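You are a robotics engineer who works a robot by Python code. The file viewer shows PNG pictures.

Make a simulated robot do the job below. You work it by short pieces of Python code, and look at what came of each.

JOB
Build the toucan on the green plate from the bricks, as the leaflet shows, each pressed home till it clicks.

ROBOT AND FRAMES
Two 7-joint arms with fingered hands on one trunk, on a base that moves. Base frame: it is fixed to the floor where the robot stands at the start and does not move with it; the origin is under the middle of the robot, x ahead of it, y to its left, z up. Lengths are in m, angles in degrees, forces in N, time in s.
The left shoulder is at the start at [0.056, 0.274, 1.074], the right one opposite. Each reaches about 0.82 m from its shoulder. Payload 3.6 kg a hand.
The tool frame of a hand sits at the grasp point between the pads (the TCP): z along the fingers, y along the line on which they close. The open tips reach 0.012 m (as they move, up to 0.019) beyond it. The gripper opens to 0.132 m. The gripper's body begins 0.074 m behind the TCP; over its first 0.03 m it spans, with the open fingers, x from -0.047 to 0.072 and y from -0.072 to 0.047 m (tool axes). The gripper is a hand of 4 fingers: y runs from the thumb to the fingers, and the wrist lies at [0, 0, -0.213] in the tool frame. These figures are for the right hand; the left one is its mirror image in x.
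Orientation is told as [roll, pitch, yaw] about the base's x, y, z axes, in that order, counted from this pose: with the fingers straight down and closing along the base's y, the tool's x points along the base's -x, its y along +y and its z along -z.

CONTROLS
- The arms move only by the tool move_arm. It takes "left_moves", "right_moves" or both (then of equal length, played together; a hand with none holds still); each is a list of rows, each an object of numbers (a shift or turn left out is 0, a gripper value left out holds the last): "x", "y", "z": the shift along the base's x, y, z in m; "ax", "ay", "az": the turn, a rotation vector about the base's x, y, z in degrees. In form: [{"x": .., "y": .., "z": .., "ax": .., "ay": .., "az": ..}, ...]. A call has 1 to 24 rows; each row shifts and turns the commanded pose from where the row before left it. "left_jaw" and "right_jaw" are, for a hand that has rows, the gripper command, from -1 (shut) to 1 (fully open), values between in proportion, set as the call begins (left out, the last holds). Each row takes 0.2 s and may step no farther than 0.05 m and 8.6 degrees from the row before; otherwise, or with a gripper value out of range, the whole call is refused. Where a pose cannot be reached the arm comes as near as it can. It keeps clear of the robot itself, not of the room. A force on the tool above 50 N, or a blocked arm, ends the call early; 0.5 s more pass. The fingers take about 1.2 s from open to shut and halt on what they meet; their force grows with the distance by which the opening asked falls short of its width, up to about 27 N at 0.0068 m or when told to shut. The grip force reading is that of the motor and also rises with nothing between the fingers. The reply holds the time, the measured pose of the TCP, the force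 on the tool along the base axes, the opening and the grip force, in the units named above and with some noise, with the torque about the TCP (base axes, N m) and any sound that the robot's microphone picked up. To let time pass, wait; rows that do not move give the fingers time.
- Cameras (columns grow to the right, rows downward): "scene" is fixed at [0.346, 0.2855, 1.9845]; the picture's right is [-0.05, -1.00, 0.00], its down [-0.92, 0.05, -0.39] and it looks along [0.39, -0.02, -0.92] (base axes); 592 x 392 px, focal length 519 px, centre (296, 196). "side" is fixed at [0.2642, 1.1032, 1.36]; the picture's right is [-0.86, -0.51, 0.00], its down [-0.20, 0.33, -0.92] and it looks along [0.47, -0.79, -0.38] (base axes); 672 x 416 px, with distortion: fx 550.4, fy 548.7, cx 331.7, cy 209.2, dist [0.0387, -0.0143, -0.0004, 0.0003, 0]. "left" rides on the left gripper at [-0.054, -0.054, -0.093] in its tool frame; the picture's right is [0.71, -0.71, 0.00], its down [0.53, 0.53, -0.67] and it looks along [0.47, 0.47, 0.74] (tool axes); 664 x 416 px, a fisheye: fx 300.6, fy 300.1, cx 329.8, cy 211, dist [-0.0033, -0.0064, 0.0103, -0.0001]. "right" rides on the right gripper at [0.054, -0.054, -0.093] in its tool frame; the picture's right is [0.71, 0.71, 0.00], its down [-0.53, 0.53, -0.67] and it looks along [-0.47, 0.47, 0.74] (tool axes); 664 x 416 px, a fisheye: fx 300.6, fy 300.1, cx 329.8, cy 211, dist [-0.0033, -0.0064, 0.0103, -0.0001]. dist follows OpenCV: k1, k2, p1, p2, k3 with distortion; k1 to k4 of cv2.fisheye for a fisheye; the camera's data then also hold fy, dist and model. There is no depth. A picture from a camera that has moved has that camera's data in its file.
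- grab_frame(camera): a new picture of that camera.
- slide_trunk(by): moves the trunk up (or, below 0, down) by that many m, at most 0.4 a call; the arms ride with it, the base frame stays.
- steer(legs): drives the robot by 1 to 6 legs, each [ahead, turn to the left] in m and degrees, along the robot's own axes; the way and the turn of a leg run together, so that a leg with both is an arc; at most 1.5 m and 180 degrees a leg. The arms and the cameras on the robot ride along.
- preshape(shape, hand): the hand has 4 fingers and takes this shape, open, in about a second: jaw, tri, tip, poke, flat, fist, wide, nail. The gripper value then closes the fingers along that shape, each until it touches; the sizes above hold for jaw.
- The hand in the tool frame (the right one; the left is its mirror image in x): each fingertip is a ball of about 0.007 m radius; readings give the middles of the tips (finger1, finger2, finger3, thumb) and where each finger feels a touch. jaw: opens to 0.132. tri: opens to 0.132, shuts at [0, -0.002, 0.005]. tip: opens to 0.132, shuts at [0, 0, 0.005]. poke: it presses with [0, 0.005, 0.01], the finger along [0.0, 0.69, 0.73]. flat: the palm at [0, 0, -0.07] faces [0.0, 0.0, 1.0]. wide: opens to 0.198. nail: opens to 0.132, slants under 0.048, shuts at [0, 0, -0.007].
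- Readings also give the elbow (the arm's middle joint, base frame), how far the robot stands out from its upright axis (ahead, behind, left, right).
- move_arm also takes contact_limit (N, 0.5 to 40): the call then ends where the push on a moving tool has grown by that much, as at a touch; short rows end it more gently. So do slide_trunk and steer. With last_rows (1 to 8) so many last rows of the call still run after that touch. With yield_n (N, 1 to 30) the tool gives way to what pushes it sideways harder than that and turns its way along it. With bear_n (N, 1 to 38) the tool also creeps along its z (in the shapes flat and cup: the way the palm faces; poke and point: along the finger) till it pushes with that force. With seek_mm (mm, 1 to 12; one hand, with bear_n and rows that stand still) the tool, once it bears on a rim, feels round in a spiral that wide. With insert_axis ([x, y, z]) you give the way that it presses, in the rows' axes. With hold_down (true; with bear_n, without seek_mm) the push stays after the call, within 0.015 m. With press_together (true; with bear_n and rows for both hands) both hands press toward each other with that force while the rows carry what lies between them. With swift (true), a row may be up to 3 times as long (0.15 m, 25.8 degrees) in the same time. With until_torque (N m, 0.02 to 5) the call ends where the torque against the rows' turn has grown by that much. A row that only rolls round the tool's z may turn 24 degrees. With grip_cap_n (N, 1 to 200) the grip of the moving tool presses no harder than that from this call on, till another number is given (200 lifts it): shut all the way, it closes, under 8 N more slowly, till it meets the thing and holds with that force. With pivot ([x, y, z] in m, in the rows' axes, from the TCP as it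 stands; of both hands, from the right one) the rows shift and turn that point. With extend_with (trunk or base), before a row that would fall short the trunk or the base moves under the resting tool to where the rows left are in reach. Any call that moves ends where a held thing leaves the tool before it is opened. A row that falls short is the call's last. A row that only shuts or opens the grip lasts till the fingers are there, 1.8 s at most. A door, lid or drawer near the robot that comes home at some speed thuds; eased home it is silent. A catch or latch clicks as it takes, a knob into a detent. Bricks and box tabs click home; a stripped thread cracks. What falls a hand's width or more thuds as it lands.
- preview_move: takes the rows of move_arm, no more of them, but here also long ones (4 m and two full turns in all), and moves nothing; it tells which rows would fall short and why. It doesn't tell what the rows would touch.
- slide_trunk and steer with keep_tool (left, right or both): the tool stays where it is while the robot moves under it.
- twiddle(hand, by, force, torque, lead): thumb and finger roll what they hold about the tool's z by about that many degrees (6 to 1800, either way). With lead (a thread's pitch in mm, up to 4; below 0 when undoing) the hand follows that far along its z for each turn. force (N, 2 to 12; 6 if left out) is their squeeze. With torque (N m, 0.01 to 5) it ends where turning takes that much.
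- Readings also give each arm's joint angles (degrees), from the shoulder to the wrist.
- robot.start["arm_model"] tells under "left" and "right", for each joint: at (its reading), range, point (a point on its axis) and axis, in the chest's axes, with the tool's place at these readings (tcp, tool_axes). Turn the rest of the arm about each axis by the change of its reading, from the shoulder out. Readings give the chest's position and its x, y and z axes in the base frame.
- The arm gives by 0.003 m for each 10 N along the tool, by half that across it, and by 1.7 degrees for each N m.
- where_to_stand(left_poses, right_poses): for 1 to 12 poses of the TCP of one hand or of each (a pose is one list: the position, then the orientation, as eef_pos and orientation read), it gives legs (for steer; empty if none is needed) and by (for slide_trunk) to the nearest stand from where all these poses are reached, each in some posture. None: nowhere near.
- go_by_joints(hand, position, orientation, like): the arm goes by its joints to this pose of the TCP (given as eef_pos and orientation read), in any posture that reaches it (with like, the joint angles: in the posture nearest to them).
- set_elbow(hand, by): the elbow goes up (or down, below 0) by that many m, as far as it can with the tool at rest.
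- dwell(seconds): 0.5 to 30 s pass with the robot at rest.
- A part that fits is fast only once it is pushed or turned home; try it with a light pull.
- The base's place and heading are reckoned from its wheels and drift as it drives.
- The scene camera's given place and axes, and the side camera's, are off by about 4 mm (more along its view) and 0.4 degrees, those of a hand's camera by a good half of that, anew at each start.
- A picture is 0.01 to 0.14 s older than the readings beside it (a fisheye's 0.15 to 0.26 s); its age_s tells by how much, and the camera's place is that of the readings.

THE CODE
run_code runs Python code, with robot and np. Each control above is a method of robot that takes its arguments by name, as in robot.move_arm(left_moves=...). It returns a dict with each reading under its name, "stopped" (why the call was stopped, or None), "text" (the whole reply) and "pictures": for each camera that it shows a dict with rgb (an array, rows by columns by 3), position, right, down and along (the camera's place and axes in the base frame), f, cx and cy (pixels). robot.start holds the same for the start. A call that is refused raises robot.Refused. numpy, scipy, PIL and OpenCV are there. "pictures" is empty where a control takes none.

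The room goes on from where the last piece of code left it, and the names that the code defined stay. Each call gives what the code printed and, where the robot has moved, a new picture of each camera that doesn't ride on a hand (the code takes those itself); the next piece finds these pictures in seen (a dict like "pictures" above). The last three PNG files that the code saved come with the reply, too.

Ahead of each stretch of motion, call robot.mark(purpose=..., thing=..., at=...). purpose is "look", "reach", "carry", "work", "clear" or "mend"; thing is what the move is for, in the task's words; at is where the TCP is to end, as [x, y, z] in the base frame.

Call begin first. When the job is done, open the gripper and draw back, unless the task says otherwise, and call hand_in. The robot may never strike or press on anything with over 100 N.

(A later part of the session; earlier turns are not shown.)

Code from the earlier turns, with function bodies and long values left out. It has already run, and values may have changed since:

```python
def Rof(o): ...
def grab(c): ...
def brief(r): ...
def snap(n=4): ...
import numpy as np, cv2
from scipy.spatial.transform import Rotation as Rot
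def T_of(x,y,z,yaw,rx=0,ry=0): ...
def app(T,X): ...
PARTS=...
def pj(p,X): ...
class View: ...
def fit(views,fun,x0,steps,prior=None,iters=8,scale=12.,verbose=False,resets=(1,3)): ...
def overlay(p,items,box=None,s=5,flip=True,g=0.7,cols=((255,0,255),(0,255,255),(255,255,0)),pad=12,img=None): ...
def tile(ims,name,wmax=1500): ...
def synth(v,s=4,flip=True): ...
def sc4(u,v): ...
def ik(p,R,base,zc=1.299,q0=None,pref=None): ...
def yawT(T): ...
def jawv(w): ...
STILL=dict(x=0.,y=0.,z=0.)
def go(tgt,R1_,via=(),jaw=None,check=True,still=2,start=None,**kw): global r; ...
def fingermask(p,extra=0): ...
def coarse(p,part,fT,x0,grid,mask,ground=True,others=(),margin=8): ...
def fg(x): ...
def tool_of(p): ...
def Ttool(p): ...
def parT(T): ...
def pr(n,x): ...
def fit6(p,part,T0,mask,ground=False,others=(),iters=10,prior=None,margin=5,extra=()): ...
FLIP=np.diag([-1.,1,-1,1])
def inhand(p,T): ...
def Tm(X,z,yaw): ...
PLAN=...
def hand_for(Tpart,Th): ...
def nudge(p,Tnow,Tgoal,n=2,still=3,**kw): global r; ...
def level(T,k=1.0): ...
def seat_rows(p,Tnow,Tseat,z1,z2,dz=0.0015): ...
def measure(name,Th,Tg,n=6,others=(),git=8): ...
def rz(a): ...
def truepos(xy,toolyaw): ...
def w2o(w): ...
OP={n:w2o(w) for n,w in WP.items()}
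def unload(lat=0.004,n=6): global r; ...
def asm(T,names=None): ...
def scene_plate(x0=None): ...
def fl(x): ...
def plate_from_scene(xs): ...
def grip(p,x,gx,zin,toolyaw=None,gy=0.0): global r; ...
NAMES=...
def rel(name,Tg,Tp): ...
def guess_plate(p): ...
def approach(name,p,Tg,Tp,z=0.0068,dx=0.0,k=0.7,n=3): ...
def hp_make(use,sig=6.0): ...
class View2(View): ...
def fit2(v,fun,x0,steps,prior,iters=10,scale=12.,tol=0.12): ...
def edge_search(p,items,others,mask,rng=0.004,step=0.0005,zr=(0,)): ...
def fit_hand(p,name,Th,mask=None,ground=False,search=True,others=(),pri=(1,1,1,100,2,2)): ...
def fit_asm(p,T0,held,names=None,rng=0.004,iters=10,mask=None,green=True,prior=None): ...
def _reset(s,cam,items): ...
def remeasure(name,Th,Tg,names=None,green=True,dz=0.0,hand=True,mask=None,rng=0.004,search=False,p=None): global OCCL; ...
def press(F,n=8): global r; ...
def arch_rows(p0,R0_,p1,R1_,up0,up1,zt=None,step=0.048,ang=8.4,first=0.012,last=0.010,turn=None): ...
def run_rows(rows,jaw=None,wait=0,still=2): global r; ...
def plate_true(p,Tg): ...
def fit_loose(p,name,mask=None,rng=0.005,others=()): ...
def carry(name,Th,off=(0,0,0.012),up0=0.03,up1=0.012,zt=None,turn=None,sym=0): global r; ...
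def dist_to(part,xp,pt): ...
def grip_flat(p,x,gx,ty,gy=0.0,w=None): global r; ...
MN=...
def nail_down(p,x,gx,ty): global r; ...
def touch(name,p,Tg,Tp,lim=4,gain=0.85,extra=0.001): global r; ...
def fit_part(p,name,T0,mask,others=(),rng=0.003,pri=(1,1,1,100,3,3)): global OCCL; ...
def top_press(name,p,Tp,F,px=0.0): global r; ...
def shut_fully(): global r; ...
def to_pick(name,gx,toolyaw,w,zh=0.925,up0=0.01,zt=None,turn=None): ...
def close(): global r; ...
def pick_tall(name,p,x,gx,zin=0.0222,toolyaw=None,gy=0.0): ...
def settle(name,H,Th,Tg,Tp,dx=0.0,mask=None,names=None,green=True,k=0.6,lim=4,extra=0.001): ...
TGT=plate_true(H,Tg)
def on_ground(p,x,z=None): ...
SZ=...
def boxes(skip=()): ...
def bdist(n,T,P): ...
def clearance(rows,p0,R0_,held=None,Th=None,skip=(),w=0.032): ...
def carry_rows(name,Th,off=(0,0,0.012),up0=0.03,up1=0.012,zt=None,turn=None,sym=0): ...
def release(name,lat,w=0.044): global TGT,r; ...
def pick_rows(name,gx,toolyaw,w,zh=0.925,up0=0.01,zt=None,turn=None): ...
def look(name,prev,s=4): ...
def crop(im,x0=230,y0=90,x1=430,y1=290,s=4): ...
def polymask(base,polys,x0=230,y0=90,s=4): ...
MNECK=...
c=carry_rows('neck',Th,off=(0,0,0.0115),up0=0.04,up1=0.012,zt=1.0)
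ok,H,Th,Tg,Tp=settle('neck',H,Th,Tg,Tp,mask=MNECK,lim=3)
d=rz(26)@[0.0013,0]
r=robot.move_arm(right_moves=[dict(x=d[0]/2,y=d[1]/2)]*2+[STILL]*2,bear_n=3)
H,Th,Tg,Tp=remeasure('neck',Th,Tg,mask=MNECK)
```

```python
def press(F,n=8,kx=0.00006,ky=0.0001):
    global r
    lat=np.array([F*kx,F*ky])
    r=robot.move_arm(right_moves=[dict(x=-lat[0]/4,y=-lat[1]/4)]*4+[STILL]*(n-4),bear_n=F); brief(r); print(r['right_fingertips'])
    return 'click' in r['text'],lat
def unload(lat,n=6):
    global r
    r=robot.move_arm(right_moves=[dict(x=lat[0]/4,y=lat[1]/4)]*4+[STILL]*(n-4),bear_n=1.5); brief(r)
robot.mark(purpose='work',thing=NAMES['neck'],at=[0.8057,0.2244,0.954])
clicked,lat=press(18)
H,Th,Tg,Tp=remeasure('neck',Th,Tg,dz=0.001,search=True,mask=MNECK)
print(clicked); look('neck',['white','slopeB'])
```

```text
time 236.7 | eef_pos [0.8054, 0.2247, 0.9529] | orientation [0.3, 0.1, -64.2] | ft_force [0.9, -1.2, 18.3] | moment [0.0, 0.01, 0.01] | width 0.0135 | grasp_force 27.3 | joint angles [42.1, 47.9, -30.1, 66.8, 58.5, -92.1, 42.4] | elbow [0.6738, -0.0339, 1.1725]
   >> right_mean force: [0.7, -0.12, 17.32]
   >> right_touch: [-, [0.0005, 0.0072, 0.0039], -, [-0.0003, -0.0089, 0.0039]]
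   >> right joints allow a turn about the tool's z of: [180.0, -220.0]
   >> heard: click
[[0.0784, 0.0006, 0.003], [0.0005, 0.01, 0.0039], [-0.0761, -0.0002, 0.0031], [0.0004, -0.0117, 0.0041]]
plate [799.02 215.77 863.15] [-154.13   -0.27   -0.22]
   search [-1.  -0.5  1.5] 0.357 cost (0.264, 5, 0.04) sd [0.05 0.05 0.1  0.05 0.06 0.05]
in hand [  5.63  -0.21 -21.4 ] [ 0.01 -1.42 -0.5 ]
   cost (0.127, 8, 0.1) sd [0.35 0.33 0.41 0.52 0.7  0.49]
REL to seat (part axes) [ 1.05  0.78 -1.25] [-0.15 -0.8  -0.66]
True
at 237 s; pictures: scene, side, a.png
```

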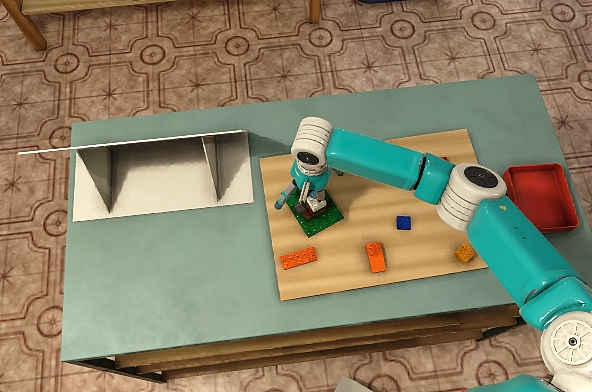

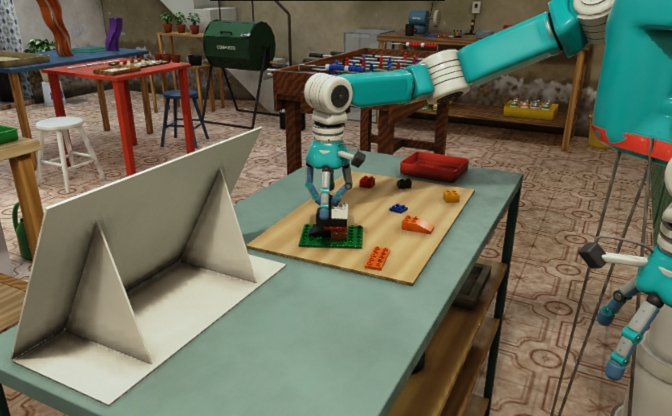

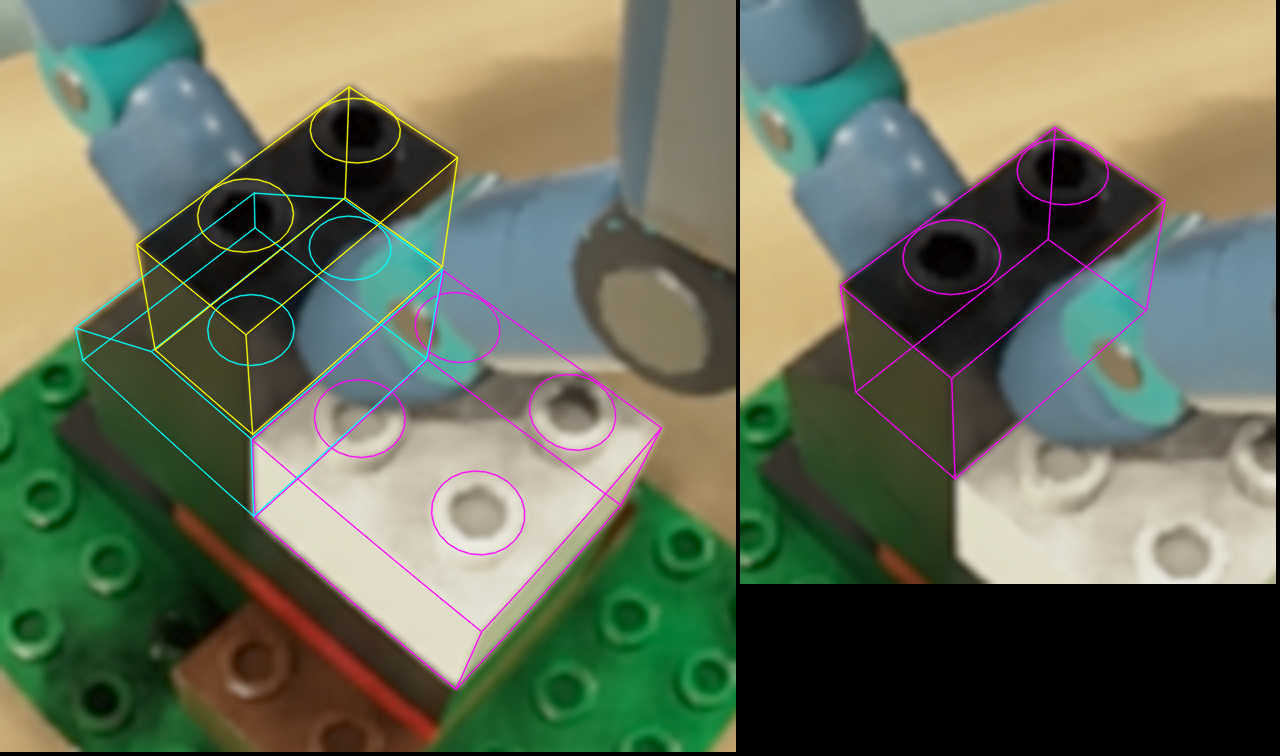

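```python
TG26=TGT.copy()
if release('neck',lat,w=0.026):
    TGT=TG26.copy()
    c=pick_rows('yellow',0,-55.3,0.046,up0=0.02,zt=1.0)
    if c>1:
        ok=to_pick('yellow',0,-55.3,0.046,up0=0.02,zt=1.0)
        H=snap(6); x,v=fit_loose(H,'yellow',rng=0.007); x=on_ground(H,x); pr('yellow',x)
        tile([H['rgb'],synth(v,2),overlay(H,[(PARTS['yellow'],T_of(*x))],s=4,pad=25)],'a.png',1900)
```

```text
[   0.7981    0.2178    0.8638 -154.1255    0.        0.    ]
time 238.2 | eef_pos [0.8057, 0.2245, 0.9553] | orientation [0.0, -0.2, -64.1] | ft_force [-1.0, -0.3, 0.5] | moment [0.02, -0.01, -0.01] | width 0.0134 | grasp_force 26.8 | joint angles [42.5, 47.9, -30.1, 66.7, 58.7, -92.9, 42.4] | elbow [0.6771, -0.0326, 1.1704]
   >> right_mean force: [-0.59, 0.76, 1.86]
   >> right_touch: [-, [0.0, 0.0067, 0.0042], -, [0.0001, -0.0091, 0.0044]]
   >> right joints allow a turn about the tool's z of: [180.0, -220.0]
time 240.3 | eef_pos [0.807, 0.2252, 0.9674] | orientation [0.1, -0.2, -64.1] | ft_force [-0.3, -0.2, -0.2] | moment [-0.04, -0.01, 0.01] | width 0.0265 | grasp_force 0.0 | joint angles [42.8, 48.6, -29.6, 67.9, 59.2, -94.2, 42.9] | elbow [0.6784, -0.0346, 1.1741]
   >> right joints allow a turn about the tool's z of: [190.0, -220.0]
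near: {('tips', 'neck'): (np.float64(11.7), 0)} of 10
12 rows
time 242.7 | eef_pos [0.6545, -0.1071, 0.9262] | orientation [0.1, -0.2, -55.2] | ft_force [-0.8, -0.3, 1.0] | moment [0.03, -0.01, 0.0] | width 0.046 | grasp_force 0.1 | joint angles [-43.7, 70.9, 11.0, 127.7, 61.9, -72.5, 41.3] | elbow [0.5607, -0.3631, 1.2421]
   >> right_mean force: [0.08, 0.03, -0.36]
   >> right joints allow a turn about the tool's z of: [160.0, -300.0]
yellow [ 656.11 -111.2   862.94] [-55.3]
(0.256, 3, 0.06) 0.39 vs guess [-0.4 -2.9] 0.0
yellow [ 655.64 -111.1   863.8 ] [-55.3]
at 243 s; pictures: scene, side, a.png
```

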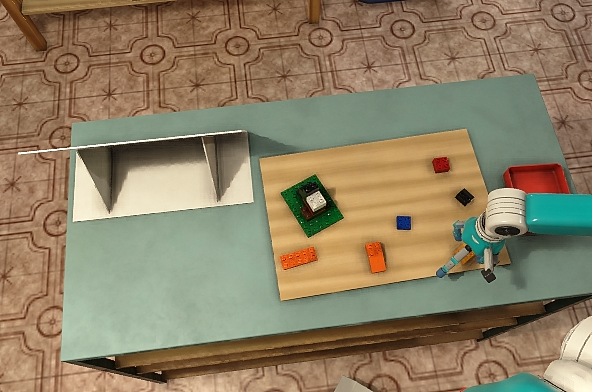

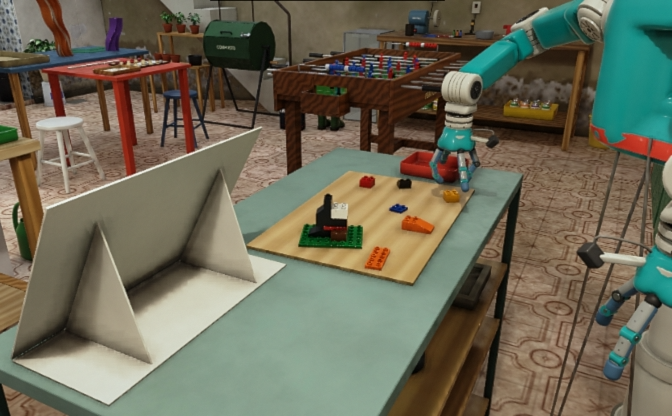

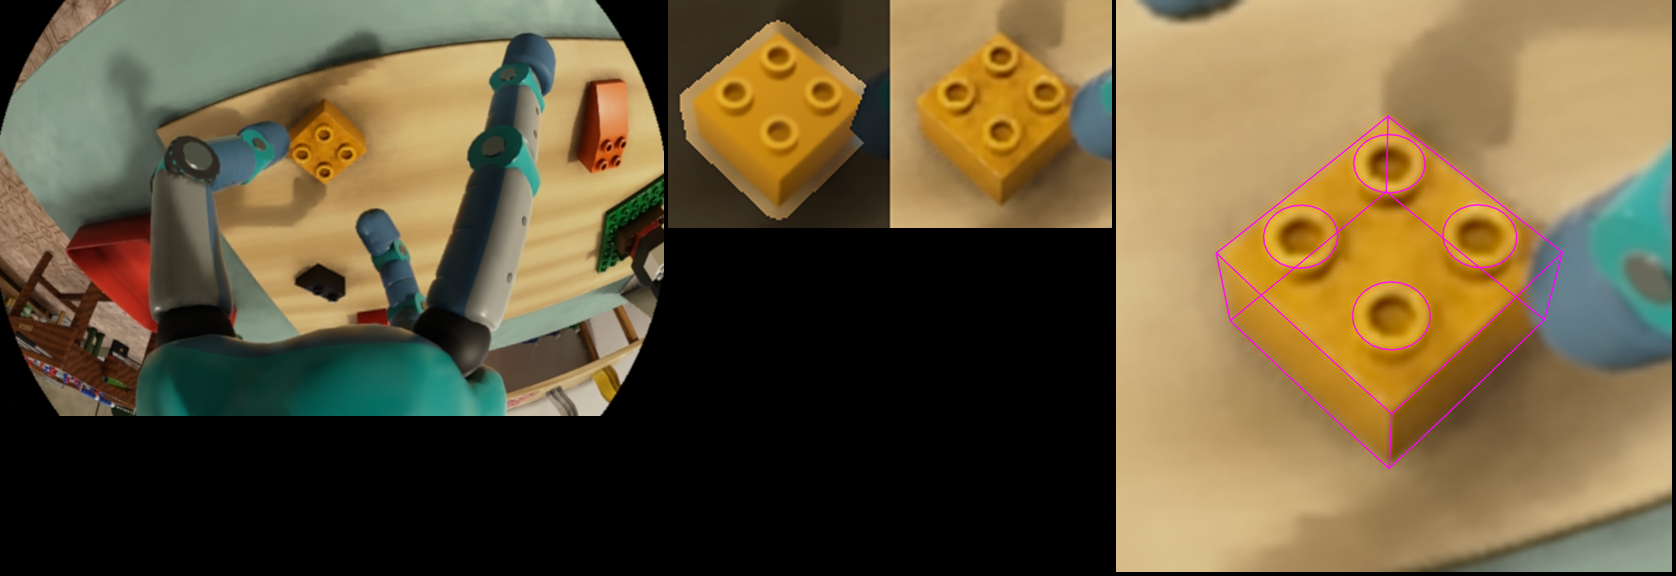

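```python
ok,Th=pick_tall('yellow',H,x,0.0)
if ok:
    kw=dict(off=(0.006,0,0.0115),up0=0.04,up1=0.016,zt=1.005)
    c=carry_rows('yellow',Th,**kw)
    if c>2:
        ok=carry('yellow',Th,**kw)
        H=snap(6); H,Th,Tg,Tp=remeasure('yellow',Th,guess_plate(H),p=H)
        tile([H['rgb'],overlay(H,[(PARTS['green'],Tg),(PARTS['neck'],Tg@PLAN['neck']),(PARTS['yellow'],Tp)],s=3,pad=10)],'a.png',1900)
```

```text
time 243.8 | eef_pos [0.6551, -0.1078, 0.8878] | orientation [-0.3, 0.1, -54.8] | ft_force [0.3, -0.6, -0.2] | moment [0.03, 0.01, 0.02] | width 0.046 | grasp_force 0.1 | joint angles [-39.1, 68.1, 3.0, 122.6, 57.8, -69.8, 39.2] | elbow [0.56, -0.3565, 1.2143]
   >> right joints allow a turn about the tool's z of: [180.0, -230.0]
time 245.3 | eef_pos [0.6556, -0.1085, 0.8861] | orientation [-0.1, 0.0, -55.0] | ft_force [0.6, 0.8, 0.9] | moment [0.0, -0.01, 0.01] | width 0.0287 | grasp_force 27.0 | joint angles [-39.3, 68.1, 3.2, 122.7, 57.6, -69.8, 39.4] | elbow [0.5593, -0.3586, 1.2167]
   >> right_mean force: [-0.41, -0.06, 0.09]
   >> right_touch: [-, [-0.0001, 0.0183, 0.0033], -, [0.0003, -0.0139, 0.0043]]
   >> right joints allow a turn about the tool's z of: [180.0, -230.0]
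[[0.0851, -0.0003, -0.0004], [0.0, 0.0215, 0.0045], [-0.0902, -0.0001, -0.0057], [0.0002, -0.0175, 0.0032]]
in hand [  3.06   2.69 -22.37] [-0.29 -0.54 -0.75]
   cost (0.279, 5, 0.06) sd [0.16 0.18 0.19 0.2  0.32 0.29]
to [0.7801 0.2079 0.9681] 26.119503483499443
near: {('tips', 'white'): (np.float64(14.1), 12), ('held', 'white'): (np.float64(8.0), 12), ('held', 'neck'): (np.float64(3.3), 12), ('held', 'slopeB'): (np.float64(9.1), 12)} of 13
to [0.7801 0.2079 0.9681] 26.119503483499443
16 rows
time 248.7 | eef_pos [0.7804, 0.2082, 0.9672] | orientation [0.1, -0.2, 26.1] | ft_force [-1.4, 0.1, -0.9] | moment [0.03, 0.0, 0.0] | width 0.0286 | grasp_force 27.0 | joint angles [41.0, 55.5, -36.9, 78.7, 66.7, -90.7, -39.3] | elbow [0.6876, -0.0678, 1.1878]
   >> right_mean force: [-0.31, -0.05, -0.1]
   >> right_touch: [-, [0.0004, 0.0181, 0.0042], -, [-0.0001, -0.0145, 0.0036]]
   >> right joints allow a turn about the tool's z of: [240.0, -130.0]
plate [800.77 219.99 864.83] [-154.21    0.12   -0.1 ]
   search [-0.5 -1.   0.8] 0.347 cost (0.327, 4, 0.03) sd [0.06 0.07 0.09 0.06 0.06 0.06]
in hand [  2.8    1.82 -21.69] [-0.19 -1.09 -0.98]
   cost (0.544, 7, 0.03) sd [0.1  0.15 0.16 0.19 0.3  0.22]
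REL to seat (part axes) [-4.24  1.03 11.1 ] [ 0.11 -0.9  -1.05]
at 249 s; pictures: scene, side, b.png, a.png
```

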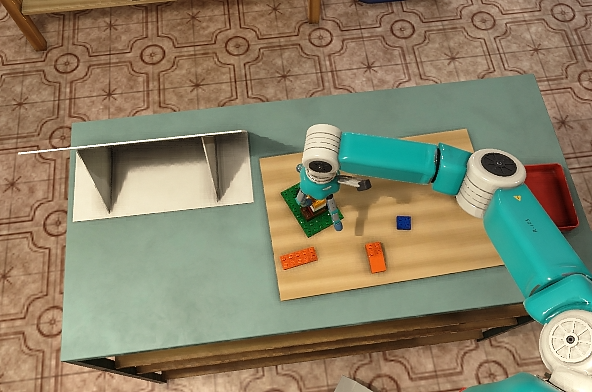

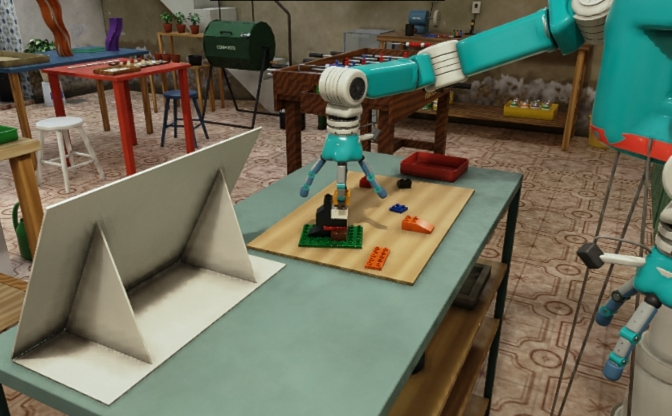

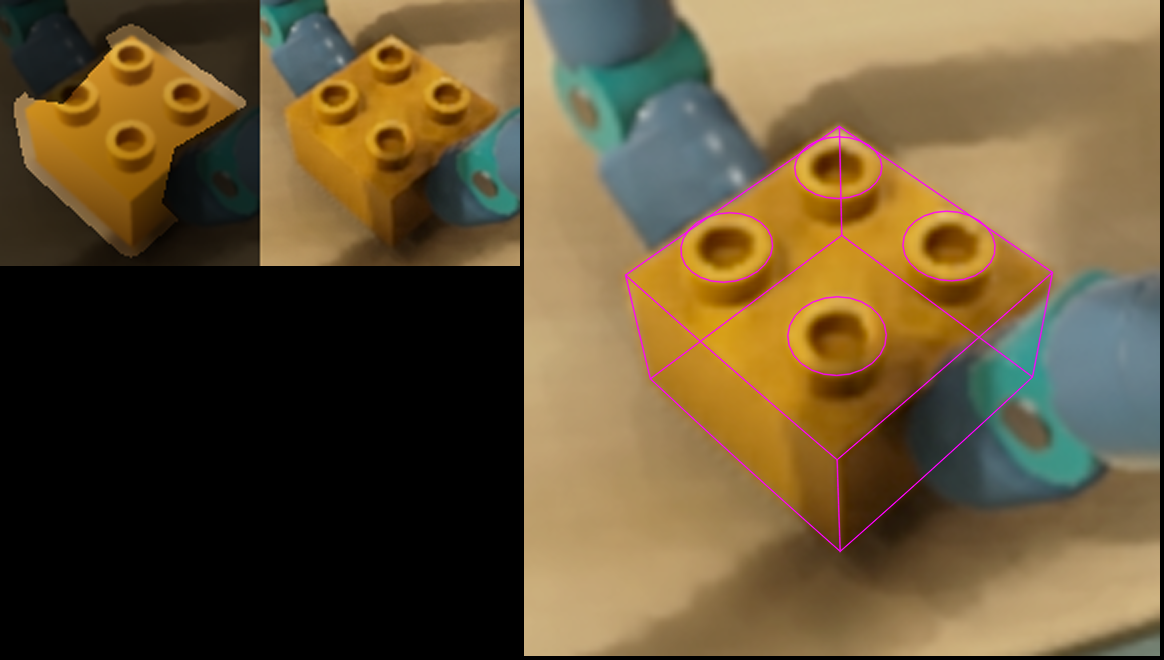

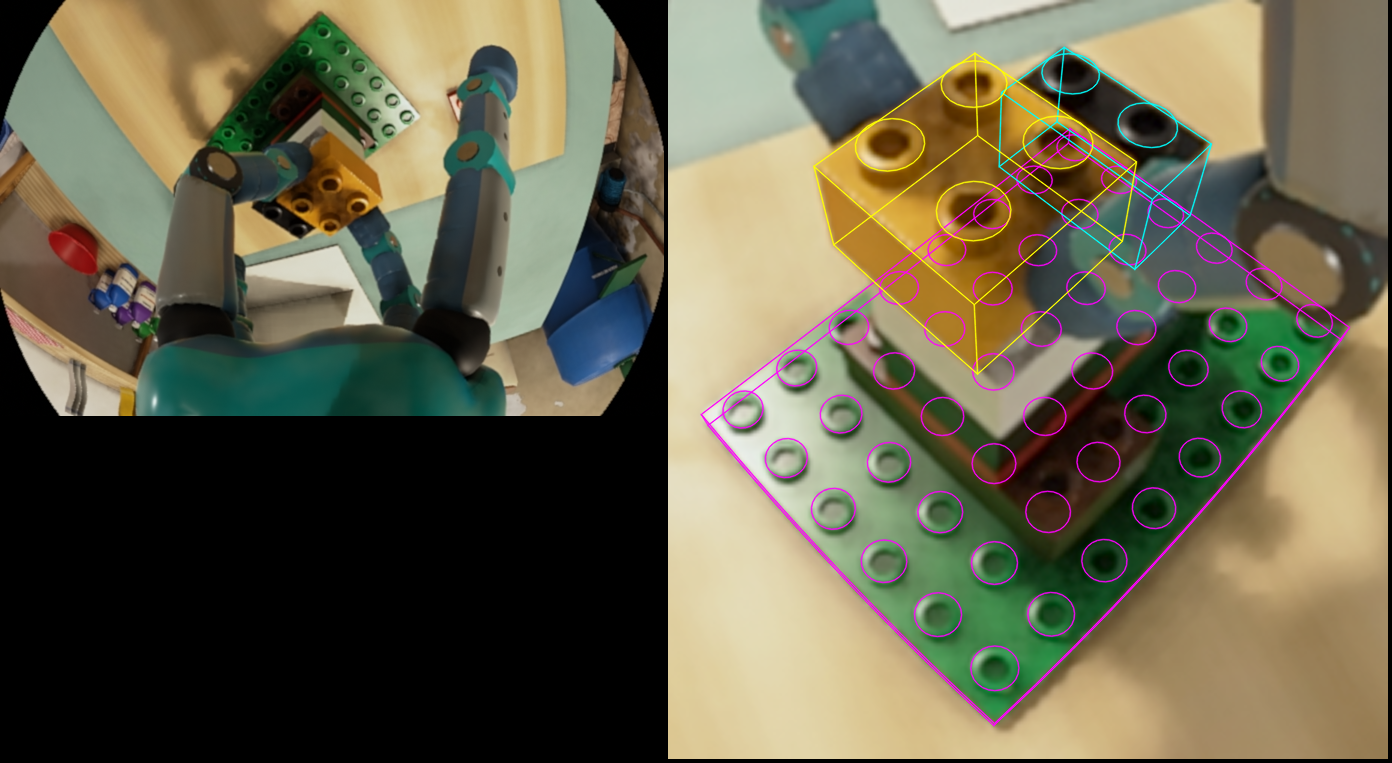

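```python
ok,H,Th,Tg,Tp=settle('yellow',H,Th,Tg,Tp,dx=0.001)
print(ok); look('yellow',['white','neck'])
```

```text
shift [ 3.67  0.39 -3.89] turn [ 0.21  0.8  -0.12]
time 250.1 | eef_pos [0.7828, 0.2086, 0.9636] | orientation [0.6, 0.9, 26.0] | ft_force [0.1, 0.2, -0.1] | moment [0.02, 0.01, 0.01] | width 0.0286 | grasp_force 27.2 | joint angles [41.2, 54.9, -36.8, 76.5, 67.4, -90.4, -40.9] | elbow [0.6893, -0.0626, 1.1894]
   >> right_mean force: [0.24, 0.06, -0.28]
   >> right_touch: [-, [-0.0007, 0.0181, 0.0041], -, [0.0, -0.0142, 0.0045]]
   >> right joints allow a turn about the tool's z of: [240.0, -130.0]
plate [799.62 219.52 864.14] [-154.21   -0.06   -0.53]
   search [-1.  -0.5  0. ] 0.344 cost (0.336, 7, 0.05) sd [0.05 0.06 0.08 0.05 0.06 0.06]
in hand [  2.32   1.09 -20.95] [-0.58 -1.75 -0.88]
   cost (0.624, 10, 0.06) sd [0.13 0.17 0.19 0.23 0.3  0.24]
REL to seat (part axes) [-1.41 -1.37  7.96] [-0.32 -1.27 -0.45]
correction [ 0.57  1.55 -2.01] 0.32
time 252.0 | eef_pos [0.7855, 0.2116, 0.9591] | orientation [0.5, 0.8, 26.1] | ft_force [0.1, -0.6, 0.7] | moment [0.02, -0.01, 0.01] | width 0.0294 | grasp_force 26.9 | joint angles [41.4, 54.4, -37.1, 75.4, 67.0, -89.9, -41.3] | elbow [0.6855, -0.0609, 1.1823]
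   >> right_touch: [-, [0.0, 0.0179, 0.0035], -, [0.0004, -0.0144, 0.0044]]
   >> right joints allow a turn about the tool's z of: [280.0, -130.0]
   >> stopped in row 7 (right hand): the force on the tool changed by as much as was asked; the commanded pose now lies on the row's line, as far along as the tool got
plate [799.85 220.87 863.92] [-154.5     0.18   -0.15]
   search [0.  1.5 0. ] 0.354 cost (0.346, 4, 0.11) sd [0.05 0.06 0.08 0.05 0.06 0.05]
in hand [  2.23   0.52 -20.47] [-0.91 -1.6  -1.13]
   cost (0.582, 6, 0.07) sd [0.13 0.16 0.18 0.22 0.29 0.24]
REL to seat (part axes) [-0.2  -1.36  4.8 ] [-0.37 -0.86 -0.33]
True
at 252 s; pictures: scene, side, a.png
```

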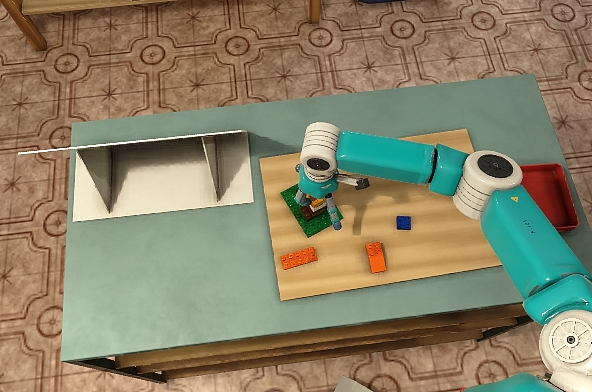

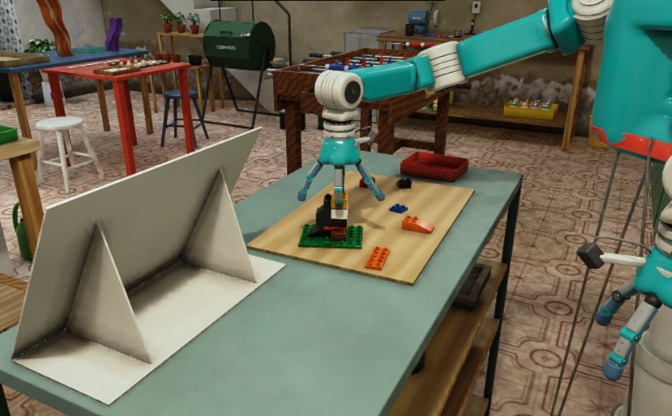

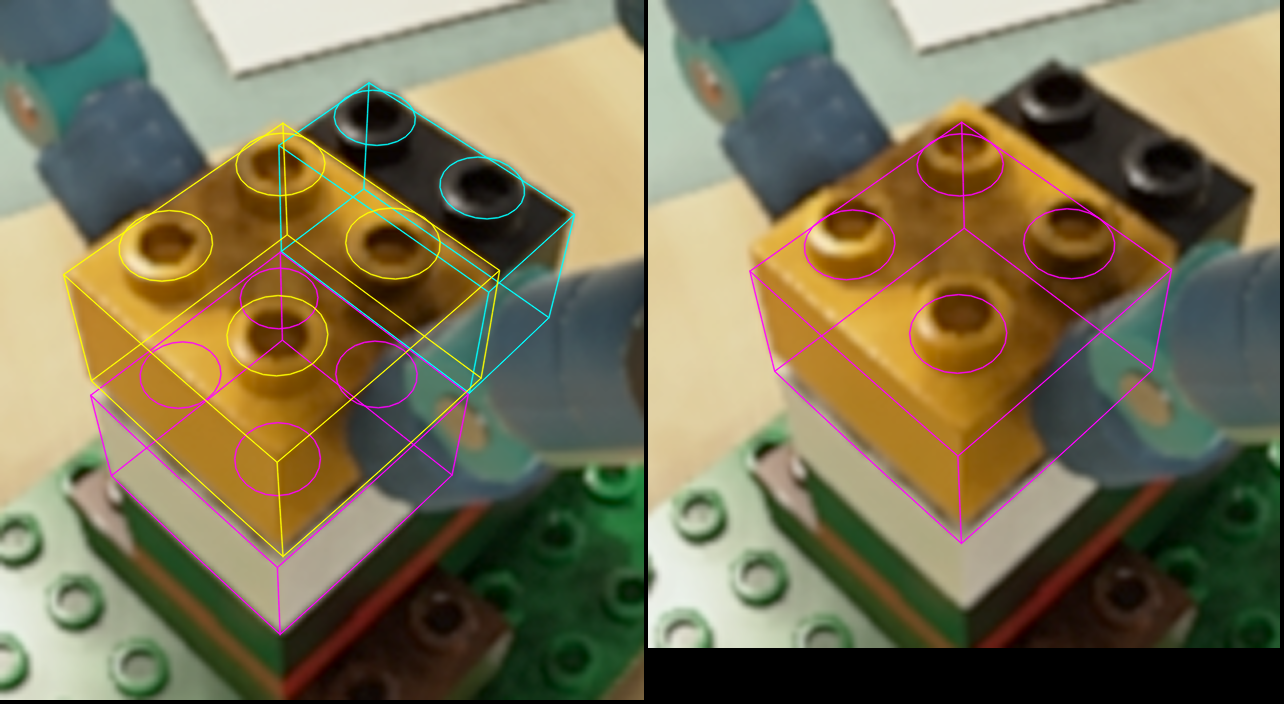

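```python
robot.mark(purpose='work',thing=NAMES['yellow'],at=[0.7855,0.2116,0.953])
clicked,lat=press(26,kx=0.00006,ky=0.00005)
H,Th,Tg,Tp=remeasure('yellow',Th,Tg,dz=0.002,search=True)
print(clicked); look('yellow',['white','neck'])
```

```text
time 253.7 | eef_pos [0.7852, 0.2099, 0.953] | orientation [0.7, 0.1, 25.9] | ft_force [2.3, -3.4, 25.4] | moment [-0.02, -0.04, 0.0] | width 0.0313 | grasp_force 26.7 | joint angles [40.9, 53.9, -37.2, 74.9, 66.1, -88.7, -41.5] | elbow [0.684, -0.0612, 1.1802]
   >> right_mean force: [3.15, -2.65, 23.94]
   >> right_touch: [-, [-0.0009, 0.0178, 0.0028], -, [-0.0002, -0.0138, 0.0043]]
   >> right joints allow a turn about the tool's z of: [280.0, -130.0]
   >> heard: click
[[0.0814, 0.0006, 0.0023], [0.0001, 0.0207, 0.003], [-0.0751, 0.0001, 0.004], [0.0002, -0.0175, 0.0032]]
plate [801.   221.53 863.68] [-154.41    0.36   -0.06]
   search [1.  0.5 0.8] 0.349 cost (0.342, 10, 0.02) sd [0.05 0.06 0.07 0.05 0.05 0.05]
in hand [  3.19   2.28 -18.95] [-0.52 -0.53 -1.42]
   cost (0.438, 7, 0.11) sd [0.13 0.15 0.18 0.22 0.27 0.24]
REL to seat (part axes) [0.57 0.19 0.03] [-0.18  0.4  -1.27]
True
at 254 s; pictures: scene, side, a.png
```

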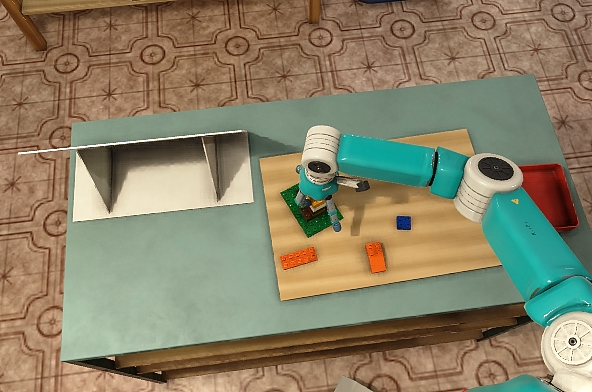

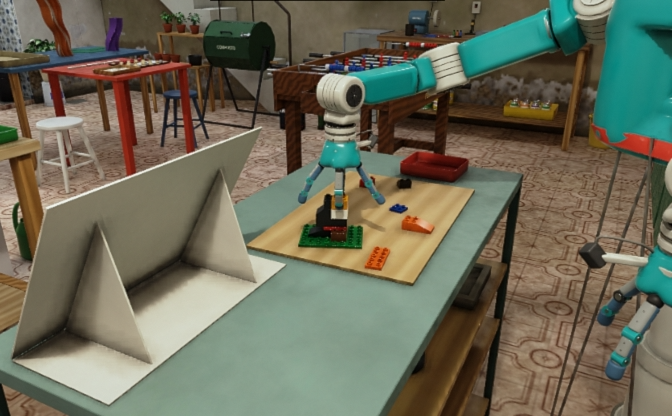

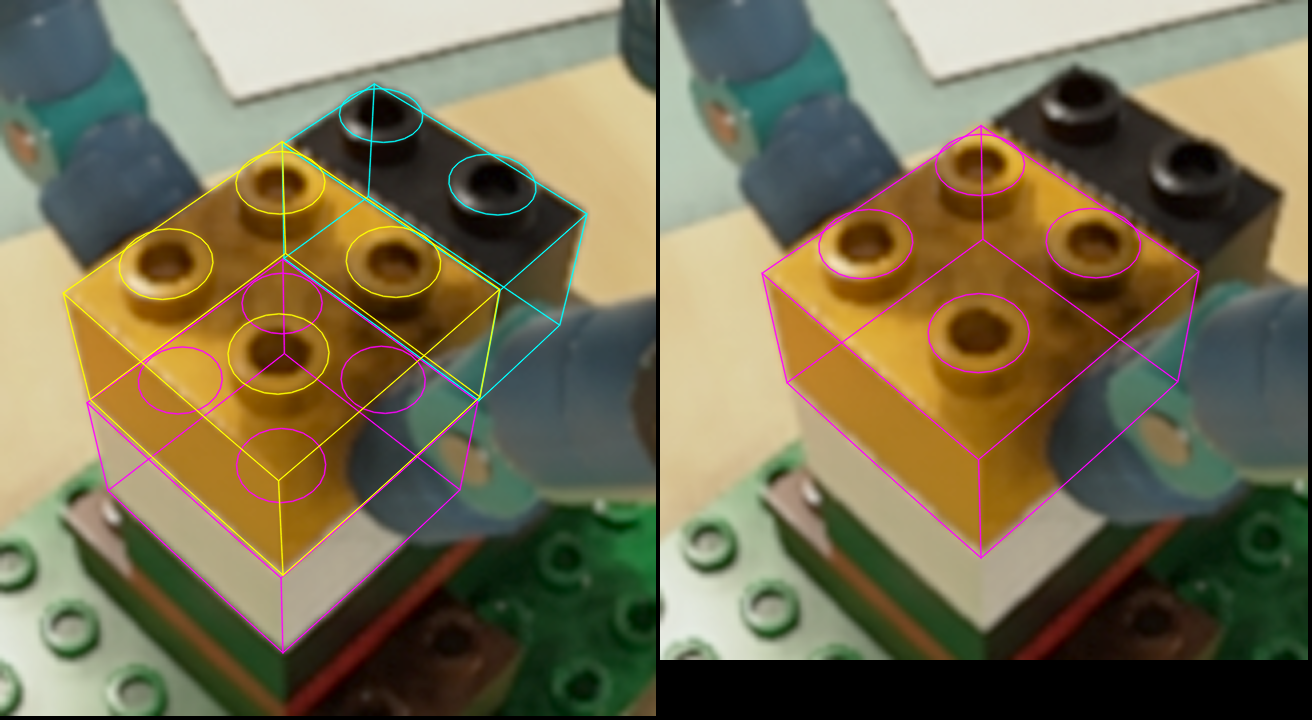

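```python
def hand_pts(w):
    P=[]
    for s in(1,-1):
        for a in(0.076,0.095):
            for t in np.linspace(0,1,5): P.append([s*(a+(0.035-a)*t),0,0.0095-0.085*t,0.007+0.006*(t>0)])
        P.append([0,s*(w/2+0.006),0.0095,0.007]); P.append([0,s*(w/2+0.016),-0.008,0.010]); P.append([0,s*(w/2+0.036),-0.028,0.012]); P.append([0,s*0.04,-0.065,0.014])
    for a in(0.03,0.06):
        for b in(-0.03,-0.06): P.append([a,b,-0.082,0.013])
    return np.array(P)
def clearance(rows,p0,R0_,held=None,Th=None,skip=(),w=0.032):
    p=np.array(p0,float); R=R0_.copy(); out={}; hp=hand_pts(w); B=boxes(skip+((held,) if held else ()))
    for i,q in enumerate(rows):
        for k in range(4):
            p=p+np.array([q.get(c,0) for c in 'xyz'])/4; R=Rot.from_rotvec(np.radians([q.get(c,0) for c in('ax','ay','az')])/4).as_matrix()@R
            P=p+hp[:,:3]@R.T
            if held:
                Tt=np.eye(4); Tt[:3,:3]=R; Tt[:3,3]=p; s=np.array(SZ[held])/1000
                C=np.array([[a*s[0]/2,b*s[1]/2,0,1] for a in np.linspace(-1,1,7) for b in(-1,0,1)]); C=(Tt@FLIP@Th@C.T).T[:,:3]
            for n,T in B:
                dd=bdist(n,T,P)-hp[:,3]*1000; d=float(dd.min())
                if d<out.get(('hand',n),(99,))[0]: out['hand',n]=(round(d,1),i,int(dd.argmin()))
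                if held:
                    d=float(bdist(n,T,C).min())
                    if d<out.get(('held',n),(99,))[0]: out['held',n]=(round(d,1),i)
    o={k:v for k,v in out.items() if v[0]<20}; print('near:',o,'of',len(rows)); return min([v[0] for v in out.values()])
if release('yellow',lat,w=0.052):
    robot.mark(purpose='reach',thing=NAMES['jaw'],at=[0.676,0.2585,0.872])
    r=robot.preshape(shape='nail',hand='right'); brief(r)
    c=pick_rows('jaw',0,-77,0.06,up0=0.02,zt=1.005,zh=0.925)
    print(c)
```

```text
[   0.799     0.2206    0.8638 -154.4141    0.        0.    ]
time 255.1 | eef_pos [0.7834, 0.2111, 0.9554] | orientation [0.5, 0.8, 26.0] | ft_force [0.7, -0.9, 2.6] | moment [-0.04, 0.02, -0.04] | width 0.0307 | grasp_force 27.1 | joint angles [41.2, 54.0, -37.2, 75.1, 66.7, -89.6, -41.4] | elbow [0.6815, -0.0624, 1.1849]
   >> right_mean force: [0.5, -1.08, 2.43]
   >> right_touch: [-, [-0.0002, 0.0181, 0.0038], -, [0.0008, -0.0143, 0.0045]]
   >> right joints allow a turn about the tool's z of: [280.0, -130.0]
time 257.2 | eef_pos [0.7829, 0.2118, 0.967] | orientation [0.6, 0.9, 26.0] | ft_force [1.1, -0.2, -0.3] | moment [0.0, -0.01, 0.08] | width 0.0515 | grasp_force 0.1 | joint angles [41.7, 54.8, -36.6, 76.4, 67.4, -91.0, -40.8] | elbow [0.6879, -0.061, 1.1919]
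   >> right joints allow a turn about the tool's z of: [240.0, -130.0]
time 258.1 | eef_pos [0.7834, 0.2116, 0.967] | orientation [0.6, 0.9, 26.0] | ft_force [0.3, 0.5, -0.8] | moment [-0.01, 0.02, 0.04] | width 0.1311 | grasp_force 0.1 | joint angles [41.8, 54.8, -36.6, 76.3, 67.4, -91.0, -40.9] | elbow [0.6898, -0.0603, 1.1945]
near: {('hand', 'neck'): (14.9, 7, 19), ('hand', 'yellow'): (5.1, 8, 19)} of 14
5.1
at 258 s; pictures: scene, side
```

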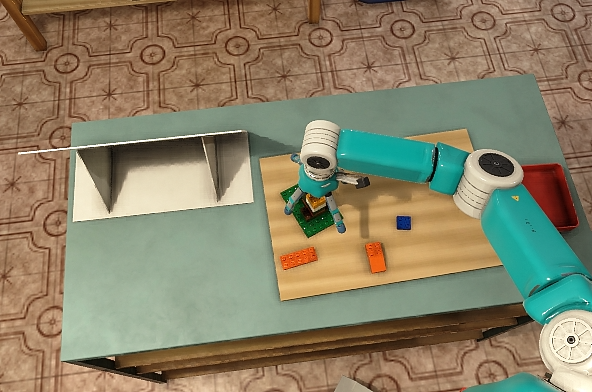

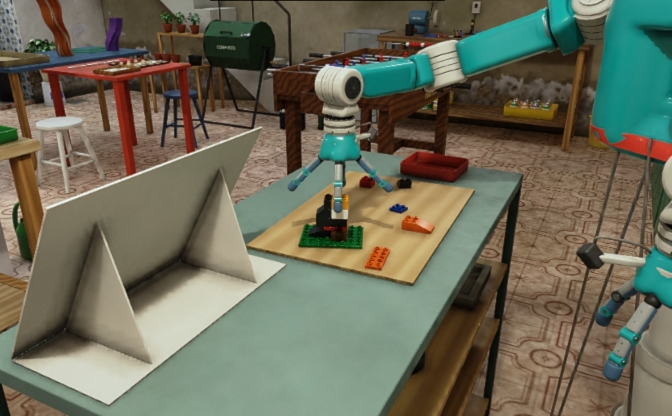

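```python
def reach(name,gx,toolyaw,w,zh=0.925,up0=0.02,up1=0.003,zt=None,turn=None,cmin=2,wc=None,dry=False):
    o=OP[name]; g=o[:2]+rz(o[2])@[gx,0]; p0,R_0=tool_of(grab('right'))
    rows=arch_rows(p0,R_0,[g[0],g[1],zh],Rof([0,0,toolyaw]),up0,up1,zt,turn=turn,first=0.02)
    c=clearance(rows,p0,R_0,w=w if wc is None else wc)
    if dry or c<cmin: print('not moved',c); return False
    robot.mark(purpose='reach',thing=NAMES[name],at=[float(g[0]),float(g[1]),0.886 if SZ[name][2]>10 else 0.872])
    return run_rows(rows,jaw=w)
ok=reach('jaw',0,-77,0.042,up0=0.02,up1=0.06,zt=1.005,cmin=12,wc=0.06)
if ok:
    H=snap(6); x,v=fit_loose(H,'jaw',mask=MN); x=on_ground(H,x); pr('jaw',x)
    tile([H['rgb'],synth(v,2),overlay(H,[(PARTS['jaw'],T_of(*x))],s=4,pad=25)],'a.png',1900)
```

```text
near: {('hand', 'neck'): (18.8, 0, 10), ('hand', 'yellow'): (12.5, 0, 10)} of 15
17 rows
time 261.6 | eef_pos [0.6742, 0.2575, 0.9253] | orientation [0.2, -0.5, -76.6] | ft_force [0.0, 0.3, -0.9] | moment [0.0, 0.02, 0.02] | width 0.0412 | grasp_force 0.0 | joint angles [35.9, 39.5, -32.7, 86.8, 51.5, -97.8, 75.2] | elbow [0.6454, -0.0281, 1.1185]
   >> right_mean force: [-0.39, -0.38, -0.34]
   >> right joints allow a turn about the tool's z of: [150.0, -260.0]
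jaw [674.29 258.55 864.32] [-77.46]
(0.344, 4, 0.06) 0.408 vs guess [-2.2  2.2] -0.4
jaw [674.52 258.4  863.8 ] [-77.46]
at 262 s; pictures: scene, side, a.png
```

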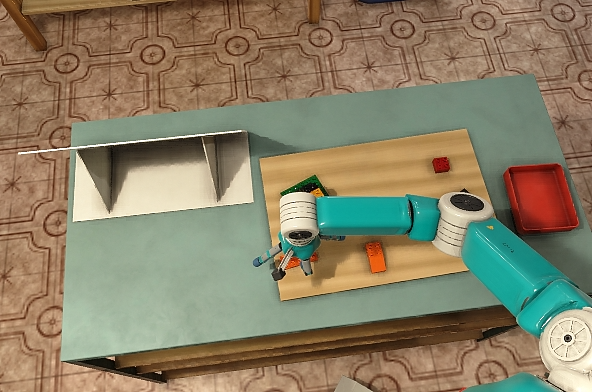

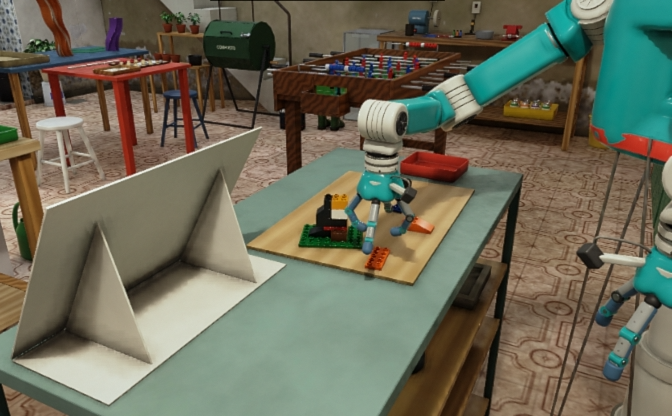

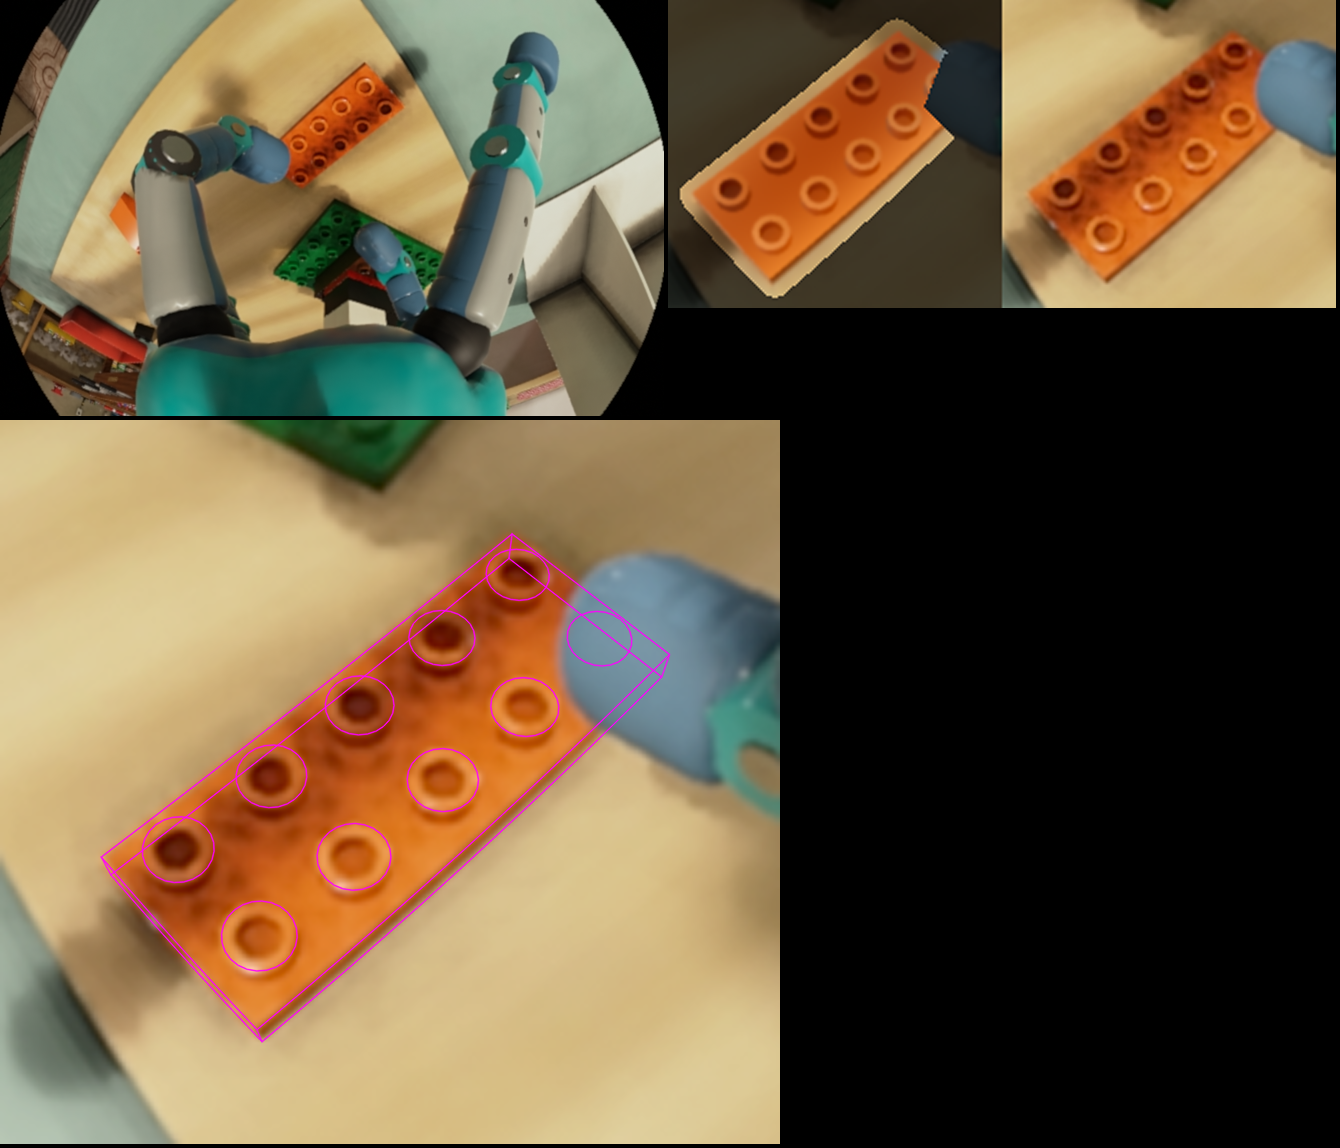

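```python
xj=x.copy(); ty=x[3]
nail_down(H,x,0.0,ty)
H1=snap(4); x1,v=fit_loose(H1,'jaw',mask=MN)
Th=inhand(H1,T_of(*x1)); pr('in hand',parT(Th))
tile([H1['rgb'],overlay(H1,[(PARTS['jaw'],T_of(*x1))],s=3,pad=25)],'a.png',1900)
```

```text
time 265.5 | eef_pos [0.6749, 0.2596, 0.8681] | orientation [0.2, -0.1, -77.6] | ft_force [0.5, 0.1, 0.5] | moment [0.0, 0.03, 0.02] | width 0.0421 | grasp_force 0.1 | joint angles [33.6, 35.9, -34.9, 79.2, 47.6, -90.0, 72.8] | elbow [0.6272, -0.0265, 1.1047]
   >> right_touch: [-, -, -, [0.0005, -0.0279, 0.0002]]
   >> right joints allow a turn about the tool's z of: [140.0, -260.0]
   >> stopped in row 13 (right hand): the force on the tool changed by as much as was asked; the commanded pose now lies on the row's line, as far along as the tool got
[[0.0937, 0.0, -0.0064], [-0.0005, 0.0291, -0.0064], [-0.0925, -0.0005, -0.0074], [0.0004, -0.0283, -0.0071]]
jaw [674.6  256.81 862.72] [-77.5]
(0.341, 4, 0.11) 0.368 vs guess [-1.8  0.5] -0.5
in hand [ 2.13  0.33 -3.59] [ 0.06 -0.14  0.08]
at 265 s; pictures: scene, side, a.png
```

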